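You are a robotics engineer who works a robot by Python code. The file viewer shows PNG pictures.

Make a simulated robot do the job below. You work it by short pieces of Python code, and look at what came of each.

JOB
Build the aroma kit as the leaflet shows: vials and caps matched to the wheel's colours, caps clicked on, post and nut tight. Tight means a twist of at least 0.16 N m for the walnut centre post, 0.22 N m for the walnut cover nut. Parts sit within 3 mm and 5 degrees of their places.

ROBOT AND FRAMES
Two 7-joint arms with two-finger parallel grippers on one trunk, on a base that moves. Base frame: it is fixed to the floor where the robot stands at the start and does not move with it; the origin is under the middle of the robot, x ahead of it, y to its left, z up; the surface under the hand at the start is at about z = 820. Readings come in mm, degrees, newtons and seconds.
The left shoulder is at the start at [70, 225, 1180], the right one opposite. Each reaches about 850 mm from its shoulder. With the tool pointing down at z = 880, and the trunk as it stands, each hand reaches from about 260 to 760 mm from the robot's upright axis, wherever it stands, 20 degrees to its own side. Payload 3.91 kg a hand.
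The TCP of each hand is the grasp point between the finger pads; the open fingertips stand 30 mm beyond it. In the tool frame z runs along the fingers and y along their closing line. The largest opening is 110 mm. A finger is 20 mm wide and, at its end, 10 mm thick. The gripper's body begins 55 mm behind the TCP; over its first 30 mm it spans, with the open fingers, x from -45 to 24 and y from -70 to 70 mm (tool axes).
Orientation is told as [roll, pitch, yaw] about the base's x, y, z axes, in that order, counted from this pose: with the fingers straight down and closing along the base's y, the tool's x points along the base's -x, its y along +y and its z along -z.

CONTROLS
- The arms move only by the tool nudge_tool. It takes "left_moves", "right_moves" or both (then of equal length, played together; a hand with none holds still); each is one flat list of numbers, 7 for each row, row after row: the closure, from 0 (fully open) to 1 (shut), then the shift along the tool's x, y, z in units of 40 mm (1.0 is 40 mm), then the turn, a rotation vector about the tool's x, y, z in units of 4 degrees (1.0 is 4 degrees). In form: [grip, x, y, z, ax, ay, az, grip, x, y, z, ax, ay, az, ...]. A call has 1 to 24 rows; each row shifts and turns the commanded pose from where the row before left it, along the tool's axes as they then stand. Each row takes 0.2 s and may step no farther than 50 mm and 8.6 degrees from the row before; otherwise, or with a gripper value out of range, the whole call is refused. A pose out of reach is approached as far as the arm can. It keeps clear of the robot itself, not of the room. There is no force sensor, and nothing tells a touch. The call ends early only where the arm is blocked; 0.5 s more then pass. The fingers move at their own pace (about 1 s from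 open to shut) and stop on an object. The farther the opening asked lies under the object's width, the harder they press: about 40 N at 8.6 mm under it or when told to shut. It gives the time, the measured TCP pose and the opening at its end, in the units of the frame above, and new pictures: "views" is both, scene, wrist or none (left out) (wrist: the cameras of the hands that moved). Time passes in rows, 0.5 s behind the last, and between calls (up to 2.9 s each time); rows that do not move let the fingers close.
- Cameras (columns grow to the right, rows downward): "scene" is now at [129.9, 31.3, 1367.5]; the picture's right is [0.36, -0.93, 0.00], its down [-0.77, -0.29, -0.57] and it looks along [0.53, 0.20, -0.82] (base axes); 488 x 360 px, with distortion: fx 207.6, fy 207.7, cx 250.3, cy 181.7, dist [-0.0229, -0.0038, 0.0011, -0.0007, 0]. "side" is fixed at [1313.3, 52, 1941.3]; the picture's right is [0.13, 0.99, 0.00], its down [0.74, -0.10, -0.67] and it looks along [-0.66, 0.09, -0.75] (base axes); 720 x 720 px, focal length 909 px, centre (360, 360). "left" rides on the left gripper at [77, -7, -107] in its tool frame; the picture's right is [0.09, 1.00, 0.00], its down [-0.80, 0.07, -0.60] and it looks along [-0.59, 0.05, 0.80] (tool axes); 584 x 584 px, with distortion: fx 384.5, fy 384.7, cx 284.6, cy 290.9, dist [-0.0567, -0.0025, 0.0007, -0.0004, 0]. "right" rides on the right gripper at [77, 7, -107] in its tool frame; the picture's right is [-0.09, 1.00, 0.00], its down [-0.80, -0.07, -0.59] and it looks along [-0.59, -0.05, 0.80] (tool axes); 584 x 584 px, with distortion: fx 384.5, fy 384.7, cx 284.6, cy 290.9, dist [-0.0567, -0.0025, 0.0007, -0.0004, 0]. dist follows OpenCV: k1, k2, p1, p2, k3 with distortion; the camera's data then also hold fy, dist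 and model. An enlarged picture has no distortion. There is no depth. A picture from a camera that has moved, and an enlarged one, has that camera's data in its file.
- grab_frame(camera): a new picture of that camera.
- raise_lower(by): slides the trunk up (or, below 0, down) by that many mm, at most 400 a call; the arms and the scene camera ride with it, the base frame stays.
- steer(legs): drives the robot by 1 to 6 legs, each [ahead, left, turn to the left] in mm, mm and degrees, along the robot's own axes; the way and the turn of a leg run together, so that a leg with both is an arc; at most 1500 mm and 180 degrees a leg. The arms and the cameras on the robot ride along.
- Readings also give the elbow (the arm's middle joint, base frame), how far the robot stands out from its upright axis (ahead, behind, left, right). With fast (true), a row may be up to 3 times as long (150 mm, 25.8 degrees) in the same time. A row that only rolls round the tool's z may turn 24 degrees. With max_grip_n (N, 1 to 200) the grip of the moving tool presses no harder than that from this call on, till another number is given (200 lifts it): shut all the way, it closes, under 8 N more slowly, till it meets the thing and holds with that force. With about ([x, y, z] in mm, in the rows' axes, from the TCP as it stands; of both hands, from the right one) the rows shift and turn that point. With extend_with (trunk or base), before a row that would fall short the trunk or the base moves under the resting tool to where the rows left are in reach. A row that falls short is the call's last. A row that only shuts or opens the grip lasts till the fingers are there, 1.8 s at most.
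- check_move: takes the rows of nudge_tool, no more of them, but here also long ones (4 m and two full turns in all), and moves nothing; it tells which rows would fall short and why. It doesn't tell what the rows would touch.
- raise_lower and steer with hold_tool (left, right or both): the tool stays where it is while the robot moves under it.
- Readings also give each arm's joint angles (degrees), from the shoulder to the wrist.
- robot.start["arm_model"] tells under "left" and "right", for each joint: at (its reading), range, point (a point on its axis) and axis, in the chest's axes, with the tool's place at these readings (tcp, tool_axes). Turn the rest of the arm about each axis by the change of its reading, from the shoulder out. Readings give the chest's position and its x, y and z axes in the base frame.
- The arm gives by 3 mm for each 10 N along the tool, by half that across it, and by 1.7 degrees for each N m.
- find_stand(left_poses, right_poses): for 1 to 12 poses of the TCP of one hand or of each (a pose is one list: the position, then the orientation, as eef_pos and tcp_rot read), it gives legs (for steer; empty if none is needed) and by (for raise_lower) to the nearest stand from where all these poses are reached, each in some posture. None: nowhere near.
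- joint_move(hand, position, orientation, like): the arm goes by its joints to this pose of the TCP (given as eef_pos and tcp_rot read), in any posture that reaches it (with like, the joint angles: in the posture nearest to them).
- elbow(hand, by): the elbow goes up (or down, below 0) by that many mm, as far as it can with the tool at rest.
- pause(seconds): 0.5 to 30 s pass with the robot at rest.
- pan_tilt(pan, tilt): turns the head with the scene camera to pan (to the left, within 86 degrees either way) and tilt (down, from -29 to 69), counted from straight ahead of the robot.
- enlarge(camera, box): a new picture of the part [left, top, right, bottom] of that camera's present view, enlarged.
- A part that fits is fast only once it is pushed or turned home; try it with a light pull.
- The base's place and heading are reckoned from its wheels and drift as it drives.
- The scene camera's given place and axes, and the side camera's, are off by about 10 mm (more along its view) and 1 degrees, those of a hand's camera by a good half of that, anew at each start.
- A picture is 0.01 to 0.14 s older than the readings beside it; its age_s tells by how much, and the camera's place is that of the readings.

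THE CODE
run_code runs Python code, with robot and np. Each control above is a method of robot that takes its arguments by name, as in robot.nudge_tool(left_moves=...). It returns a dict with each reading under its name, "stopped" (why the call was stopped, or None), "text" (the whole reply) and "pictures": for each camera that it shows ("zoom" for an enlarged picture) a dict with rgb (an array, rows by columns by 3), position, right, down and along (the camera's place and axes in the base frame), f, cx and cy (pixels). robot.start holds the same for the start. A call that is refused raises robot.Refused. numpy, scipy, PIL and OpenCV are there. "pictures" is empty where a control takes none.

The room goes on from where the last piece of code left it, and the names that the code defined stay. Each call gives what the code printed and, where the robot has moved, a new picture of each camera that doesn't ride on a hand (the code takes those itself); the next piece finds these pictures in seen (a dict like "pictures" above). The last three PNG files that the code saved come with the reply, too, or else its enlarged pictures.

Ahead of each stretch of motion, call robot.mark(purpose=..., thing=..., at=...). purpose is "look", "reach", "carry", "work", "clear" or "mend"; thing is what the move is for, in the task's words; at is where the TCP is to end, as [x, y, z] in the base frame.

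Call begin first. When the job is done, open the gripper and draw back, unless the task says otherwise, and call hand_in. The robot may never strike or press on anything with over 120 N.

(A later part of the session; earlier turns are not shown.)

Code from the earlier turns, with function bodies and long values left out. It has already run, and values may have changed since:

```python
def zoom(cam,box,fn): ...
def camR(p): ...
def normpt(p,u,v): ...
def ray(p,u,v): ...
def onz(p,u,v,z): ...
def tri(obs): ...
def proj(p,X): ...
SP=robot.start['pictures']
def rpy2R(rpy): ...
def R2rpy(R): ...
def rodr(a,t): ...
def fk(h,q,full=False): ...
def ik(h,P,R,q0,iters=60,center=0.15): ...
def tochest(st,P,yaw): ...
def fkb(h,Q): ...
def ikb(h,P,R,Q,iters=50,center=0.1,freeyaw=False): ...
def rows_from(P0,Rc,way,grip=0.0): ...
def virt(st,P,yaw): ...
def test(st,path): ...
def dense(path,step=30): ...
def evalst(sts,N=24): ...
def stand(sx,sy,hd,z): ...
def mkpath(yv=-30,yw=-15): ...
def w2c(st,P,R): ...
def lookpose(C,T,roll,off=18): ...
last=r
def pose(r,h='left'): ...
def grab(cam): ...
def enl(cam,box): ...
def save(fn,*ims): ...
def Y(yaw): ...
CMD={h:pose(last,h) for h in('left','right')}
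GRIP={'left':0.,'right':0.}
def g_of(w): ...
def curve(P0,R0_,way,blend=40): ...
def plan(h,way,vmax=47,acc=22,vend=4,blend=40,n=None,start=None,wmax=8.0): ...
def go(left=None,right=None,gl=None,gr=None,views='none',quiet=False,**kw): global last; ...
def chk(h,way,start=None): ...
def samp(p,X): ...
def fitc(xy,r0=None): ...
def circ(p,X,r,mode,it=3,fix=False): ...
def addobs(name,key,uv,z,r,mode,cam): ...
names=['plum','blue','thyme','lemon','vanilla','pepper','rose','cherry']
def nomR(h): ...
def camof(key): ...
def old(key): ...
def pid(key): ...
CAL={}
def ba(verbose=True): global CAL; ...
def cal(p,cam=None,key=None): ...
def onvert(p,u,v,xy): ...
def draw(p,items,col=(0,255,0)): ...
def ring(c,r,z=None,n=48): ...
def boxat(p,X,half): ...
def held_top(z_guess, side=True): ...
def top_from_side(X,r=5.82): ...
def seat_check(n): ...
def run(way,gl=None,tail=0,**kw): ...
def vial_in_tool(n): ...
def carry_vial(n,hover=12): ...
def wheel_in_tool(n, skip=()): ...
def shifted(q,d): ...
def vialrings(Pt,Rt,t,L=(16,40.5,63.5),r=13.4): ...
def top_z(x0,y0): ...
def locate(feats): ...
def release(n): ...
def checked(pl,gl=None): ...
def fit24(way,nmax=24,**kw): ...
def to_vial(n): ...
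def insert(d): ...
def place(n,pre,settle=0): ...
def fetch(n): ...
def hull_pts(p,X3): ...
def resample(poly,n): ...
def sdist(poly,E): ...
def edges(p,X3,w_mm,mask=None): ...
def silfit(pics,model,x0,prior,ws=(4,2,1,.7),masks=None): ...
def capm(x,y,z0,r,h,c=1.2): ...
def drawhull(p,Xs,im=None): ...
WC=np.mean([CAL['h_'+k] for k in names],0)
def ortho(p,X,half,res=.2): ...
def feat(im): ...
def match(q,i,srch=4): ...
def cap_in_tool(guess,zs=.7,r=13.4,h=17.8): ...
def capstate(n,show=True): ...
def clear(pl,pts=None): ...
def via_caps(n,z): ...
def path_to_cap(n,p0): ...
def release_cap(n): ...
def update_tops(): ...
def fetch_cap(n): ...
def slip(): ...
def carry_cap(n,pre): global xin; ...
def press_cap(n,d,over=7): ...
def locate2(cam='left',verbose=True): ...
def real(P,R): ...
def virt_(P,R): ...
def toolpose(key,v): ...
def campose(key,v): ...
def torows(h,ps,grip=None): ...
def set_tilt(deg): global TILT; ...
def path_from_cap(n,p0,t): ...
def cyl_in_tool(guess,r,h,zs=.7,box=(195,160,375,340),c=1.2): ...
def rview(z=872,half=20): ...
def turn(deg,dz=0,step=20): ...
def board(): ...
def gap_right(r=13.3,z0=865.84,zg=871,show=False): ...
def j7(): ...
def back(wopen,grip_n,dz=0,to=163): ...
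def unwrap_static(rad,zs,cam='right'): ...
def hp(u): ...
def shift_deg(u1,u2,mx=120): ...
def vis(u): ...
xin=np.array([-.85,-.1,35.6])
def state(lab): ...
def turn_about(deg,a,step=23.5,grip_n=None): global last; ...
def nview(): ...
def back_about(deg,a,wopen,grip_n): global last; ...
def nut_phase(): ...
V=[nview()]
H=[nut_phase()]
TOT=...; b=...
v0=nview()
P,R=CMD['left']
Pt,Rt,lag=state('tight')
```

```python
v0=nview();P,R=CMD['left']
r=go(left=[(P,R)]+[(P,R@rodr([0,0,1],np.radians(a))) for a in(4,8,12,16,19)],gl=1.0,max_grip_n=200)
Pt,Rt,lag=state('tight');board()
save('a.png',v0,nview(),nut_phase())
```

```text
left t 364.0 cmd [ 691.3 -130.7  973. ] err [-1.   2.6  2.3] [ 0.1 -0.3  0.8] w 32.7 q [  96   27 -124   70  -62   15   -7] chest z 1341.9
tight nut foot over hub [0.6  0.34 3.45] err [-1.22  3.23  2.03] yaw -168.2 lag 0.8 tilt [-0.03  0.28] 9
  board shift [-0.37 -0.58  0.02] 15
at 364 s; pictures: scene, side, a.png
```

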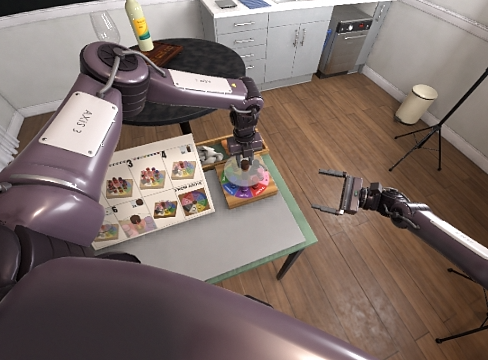

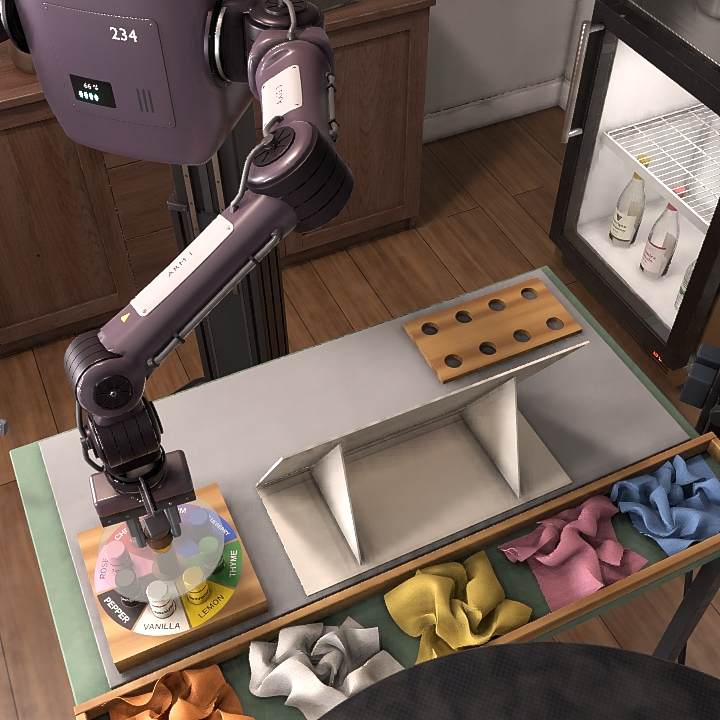

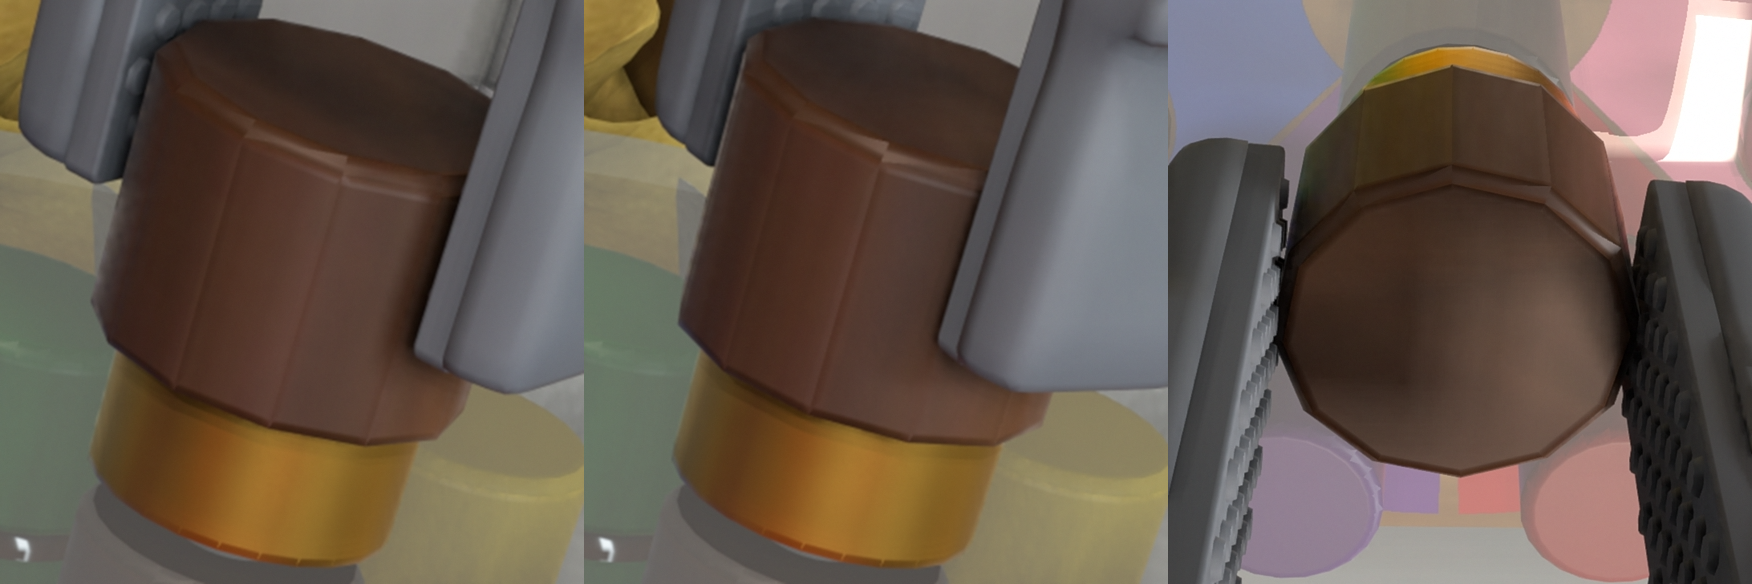

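```python
robot.mark(purpose='clear',thing='the walnut cover nut',at=[530,-110,1070])
v0=nview()
r=go(left=[CMD['left']],gl=g_of(44));Pt,Rt,lag2=state('open');print('spring-back',lag-lag2,'-> N m',(lag-lag2)/1.7)
v1=nview();p0,Rc0=CMD['left']
pl=plan('left',[([*p0[:2],1035],Rc0,35),([530,-110,1070],Rc0)],vmax=40,acc=18);print(clear(pl))
r=checked(pl,[g_of(44)]+[0.]*(len(pl)-1))
board()
_,_,_,fixr=locate2('right')
b=fixr(enl('right',[190,30,410,250]));a=cal(enl('side',[85,480,255,650]),'side')
save('a.png',v0,v1);save('b.png',a,b)
```

```text
left t 364.8 cmd [ 691.3 -130.7  973. ] err [-1.8  1.8  2.8] [ 0.2 -0.1 -0.2] w 43.8 q [  97   26 -124   70  -62   15   -8] chest z 1341.8
open nut foot over hub [ 0.05 -0.82  3.7 ] err [-1.69  1.96  2.27] yaw -169.29 lag -0.29 tilt [-0.2   0.19] 9
spring-back 1.093495880274304 -> N m 0.6432328707495906
[111.  96. 143. 118. 116.]
left t 366.9 cmd [ 530. -110. 1070.] err [-1.1  3.4  2.8] [-0.  -0.3 -0.2] w 109.8 q [ 110   42 -115  116  -74    8   18] chest z 1340.0
  board shift [-0.37 -0.59  0.01] 14
  located from 6 shift [-0.93 -0.98 -1.25  0.05  0.01  0.02] res 0.14
at 367 s; pictures: scene, side, a.png, b.png
```

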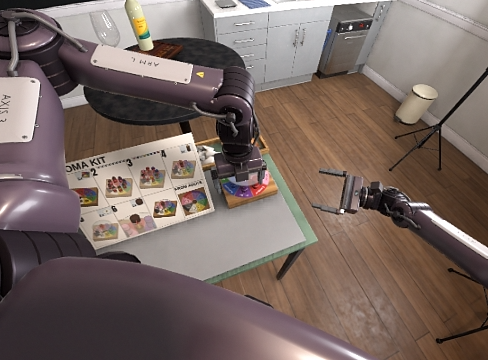

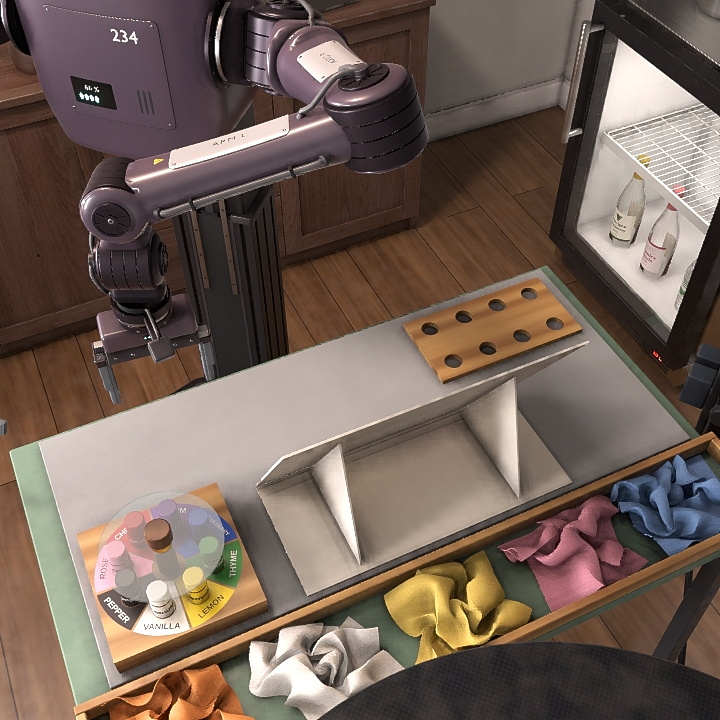

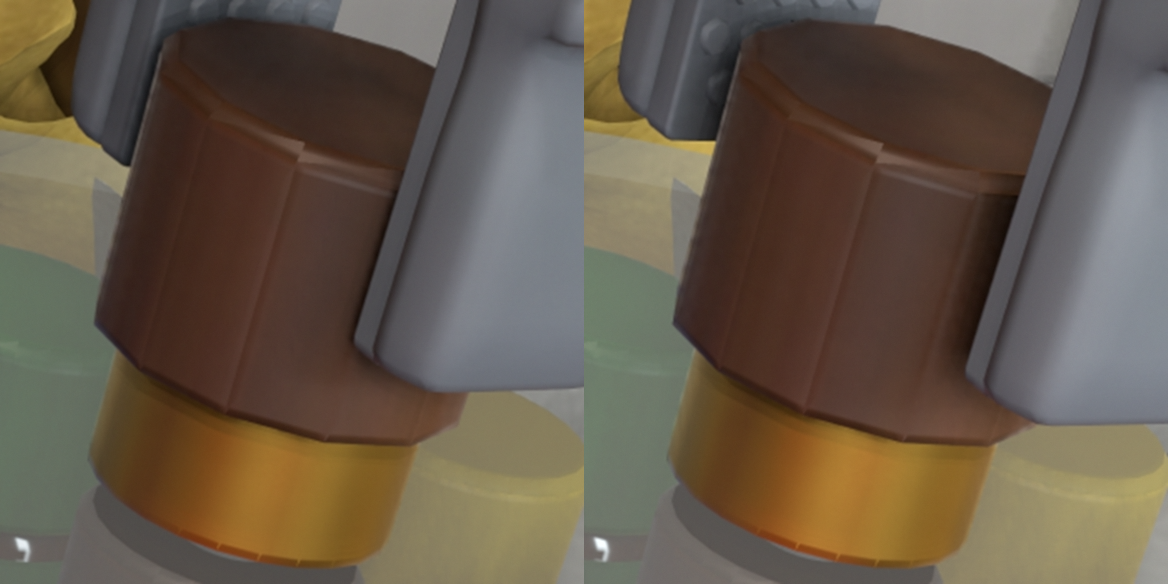

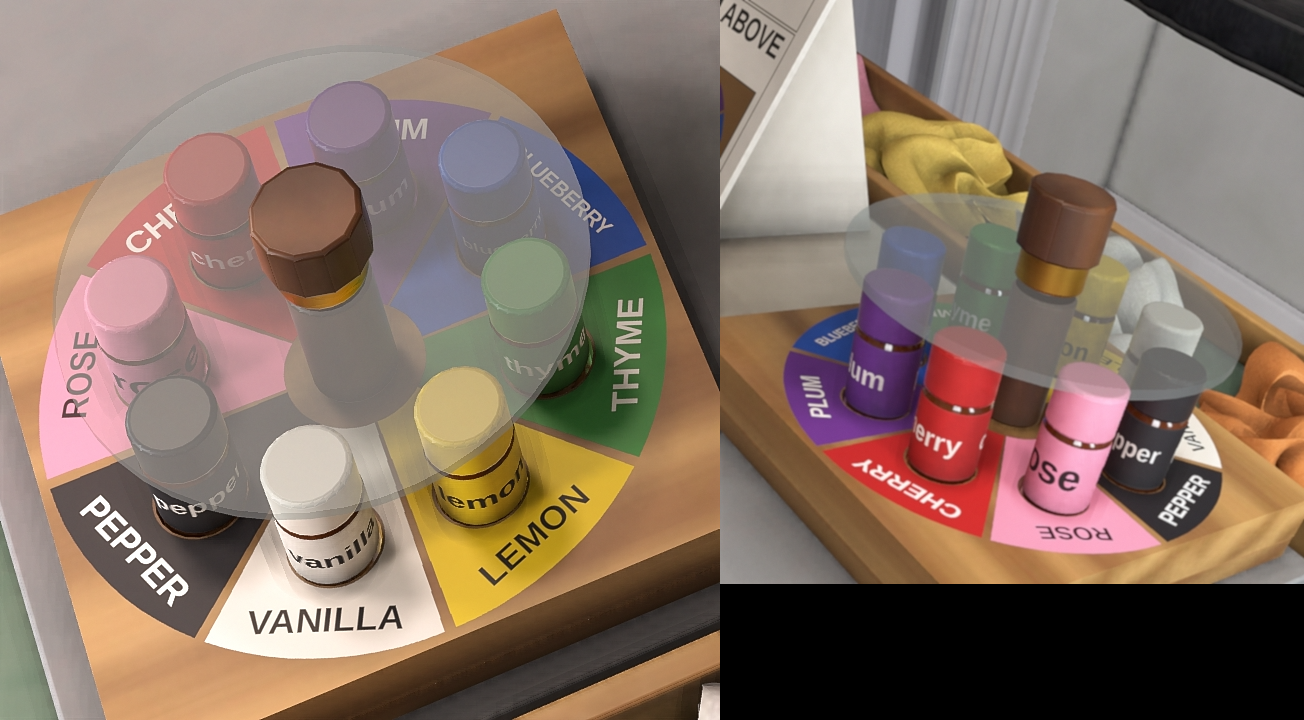

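```python
a2=shifted(a,np.array([-.37,-.59,0]))
it=[ring(CAL['h_'+k],12.4,915.4) for k in names]+[ring(WC,15.5,957.8)]
now=grab('side')['rgb'];d=np.abs(now.astype(int)-SP['side']['rgb'].astype(int)).max(2).clip(0,85).astype(np.uint8)*3
save('a.png',draw(a2,it),np.repeat(d[...,None],3,2))
print(last['left_width'],last['right_width'])
```

```text
109.8 109.8
at 367 s; pictures: a.png
```

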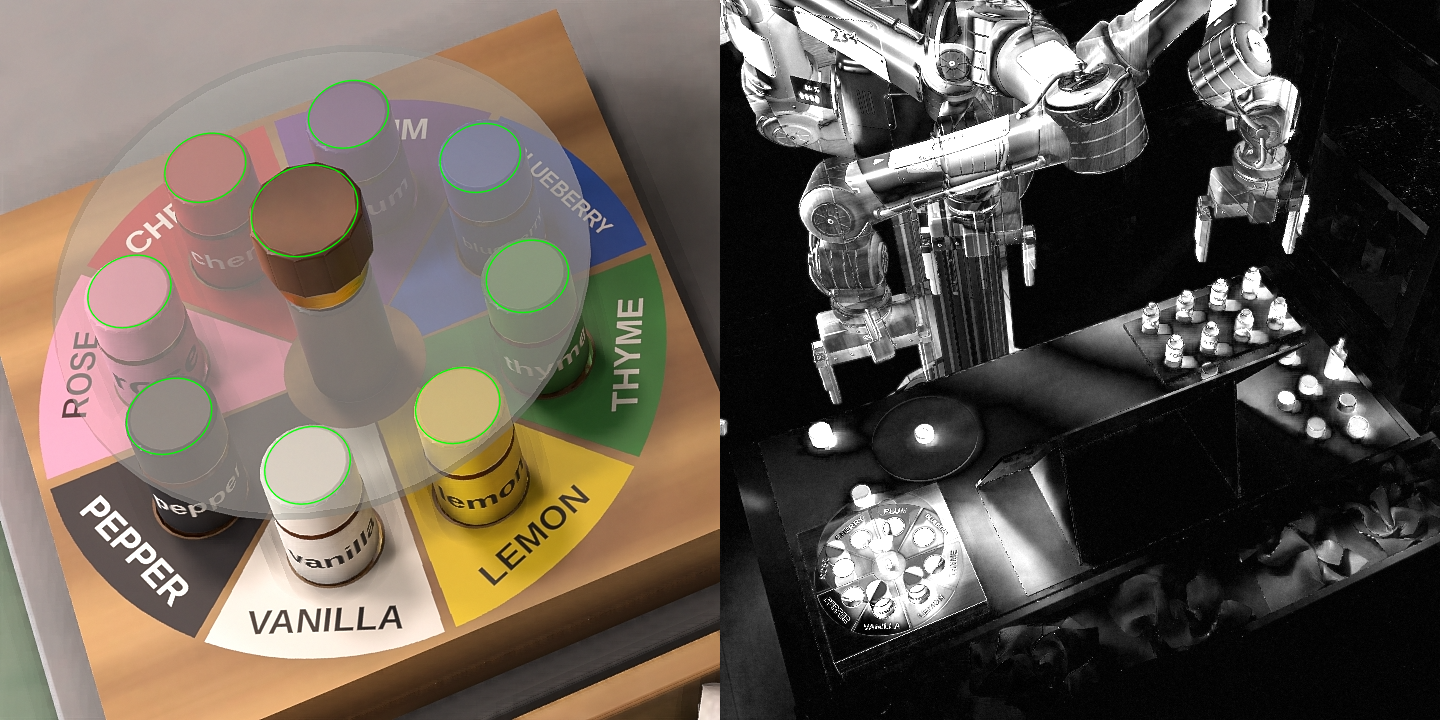

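Request:
hand_in()

```text
Handed in.
```

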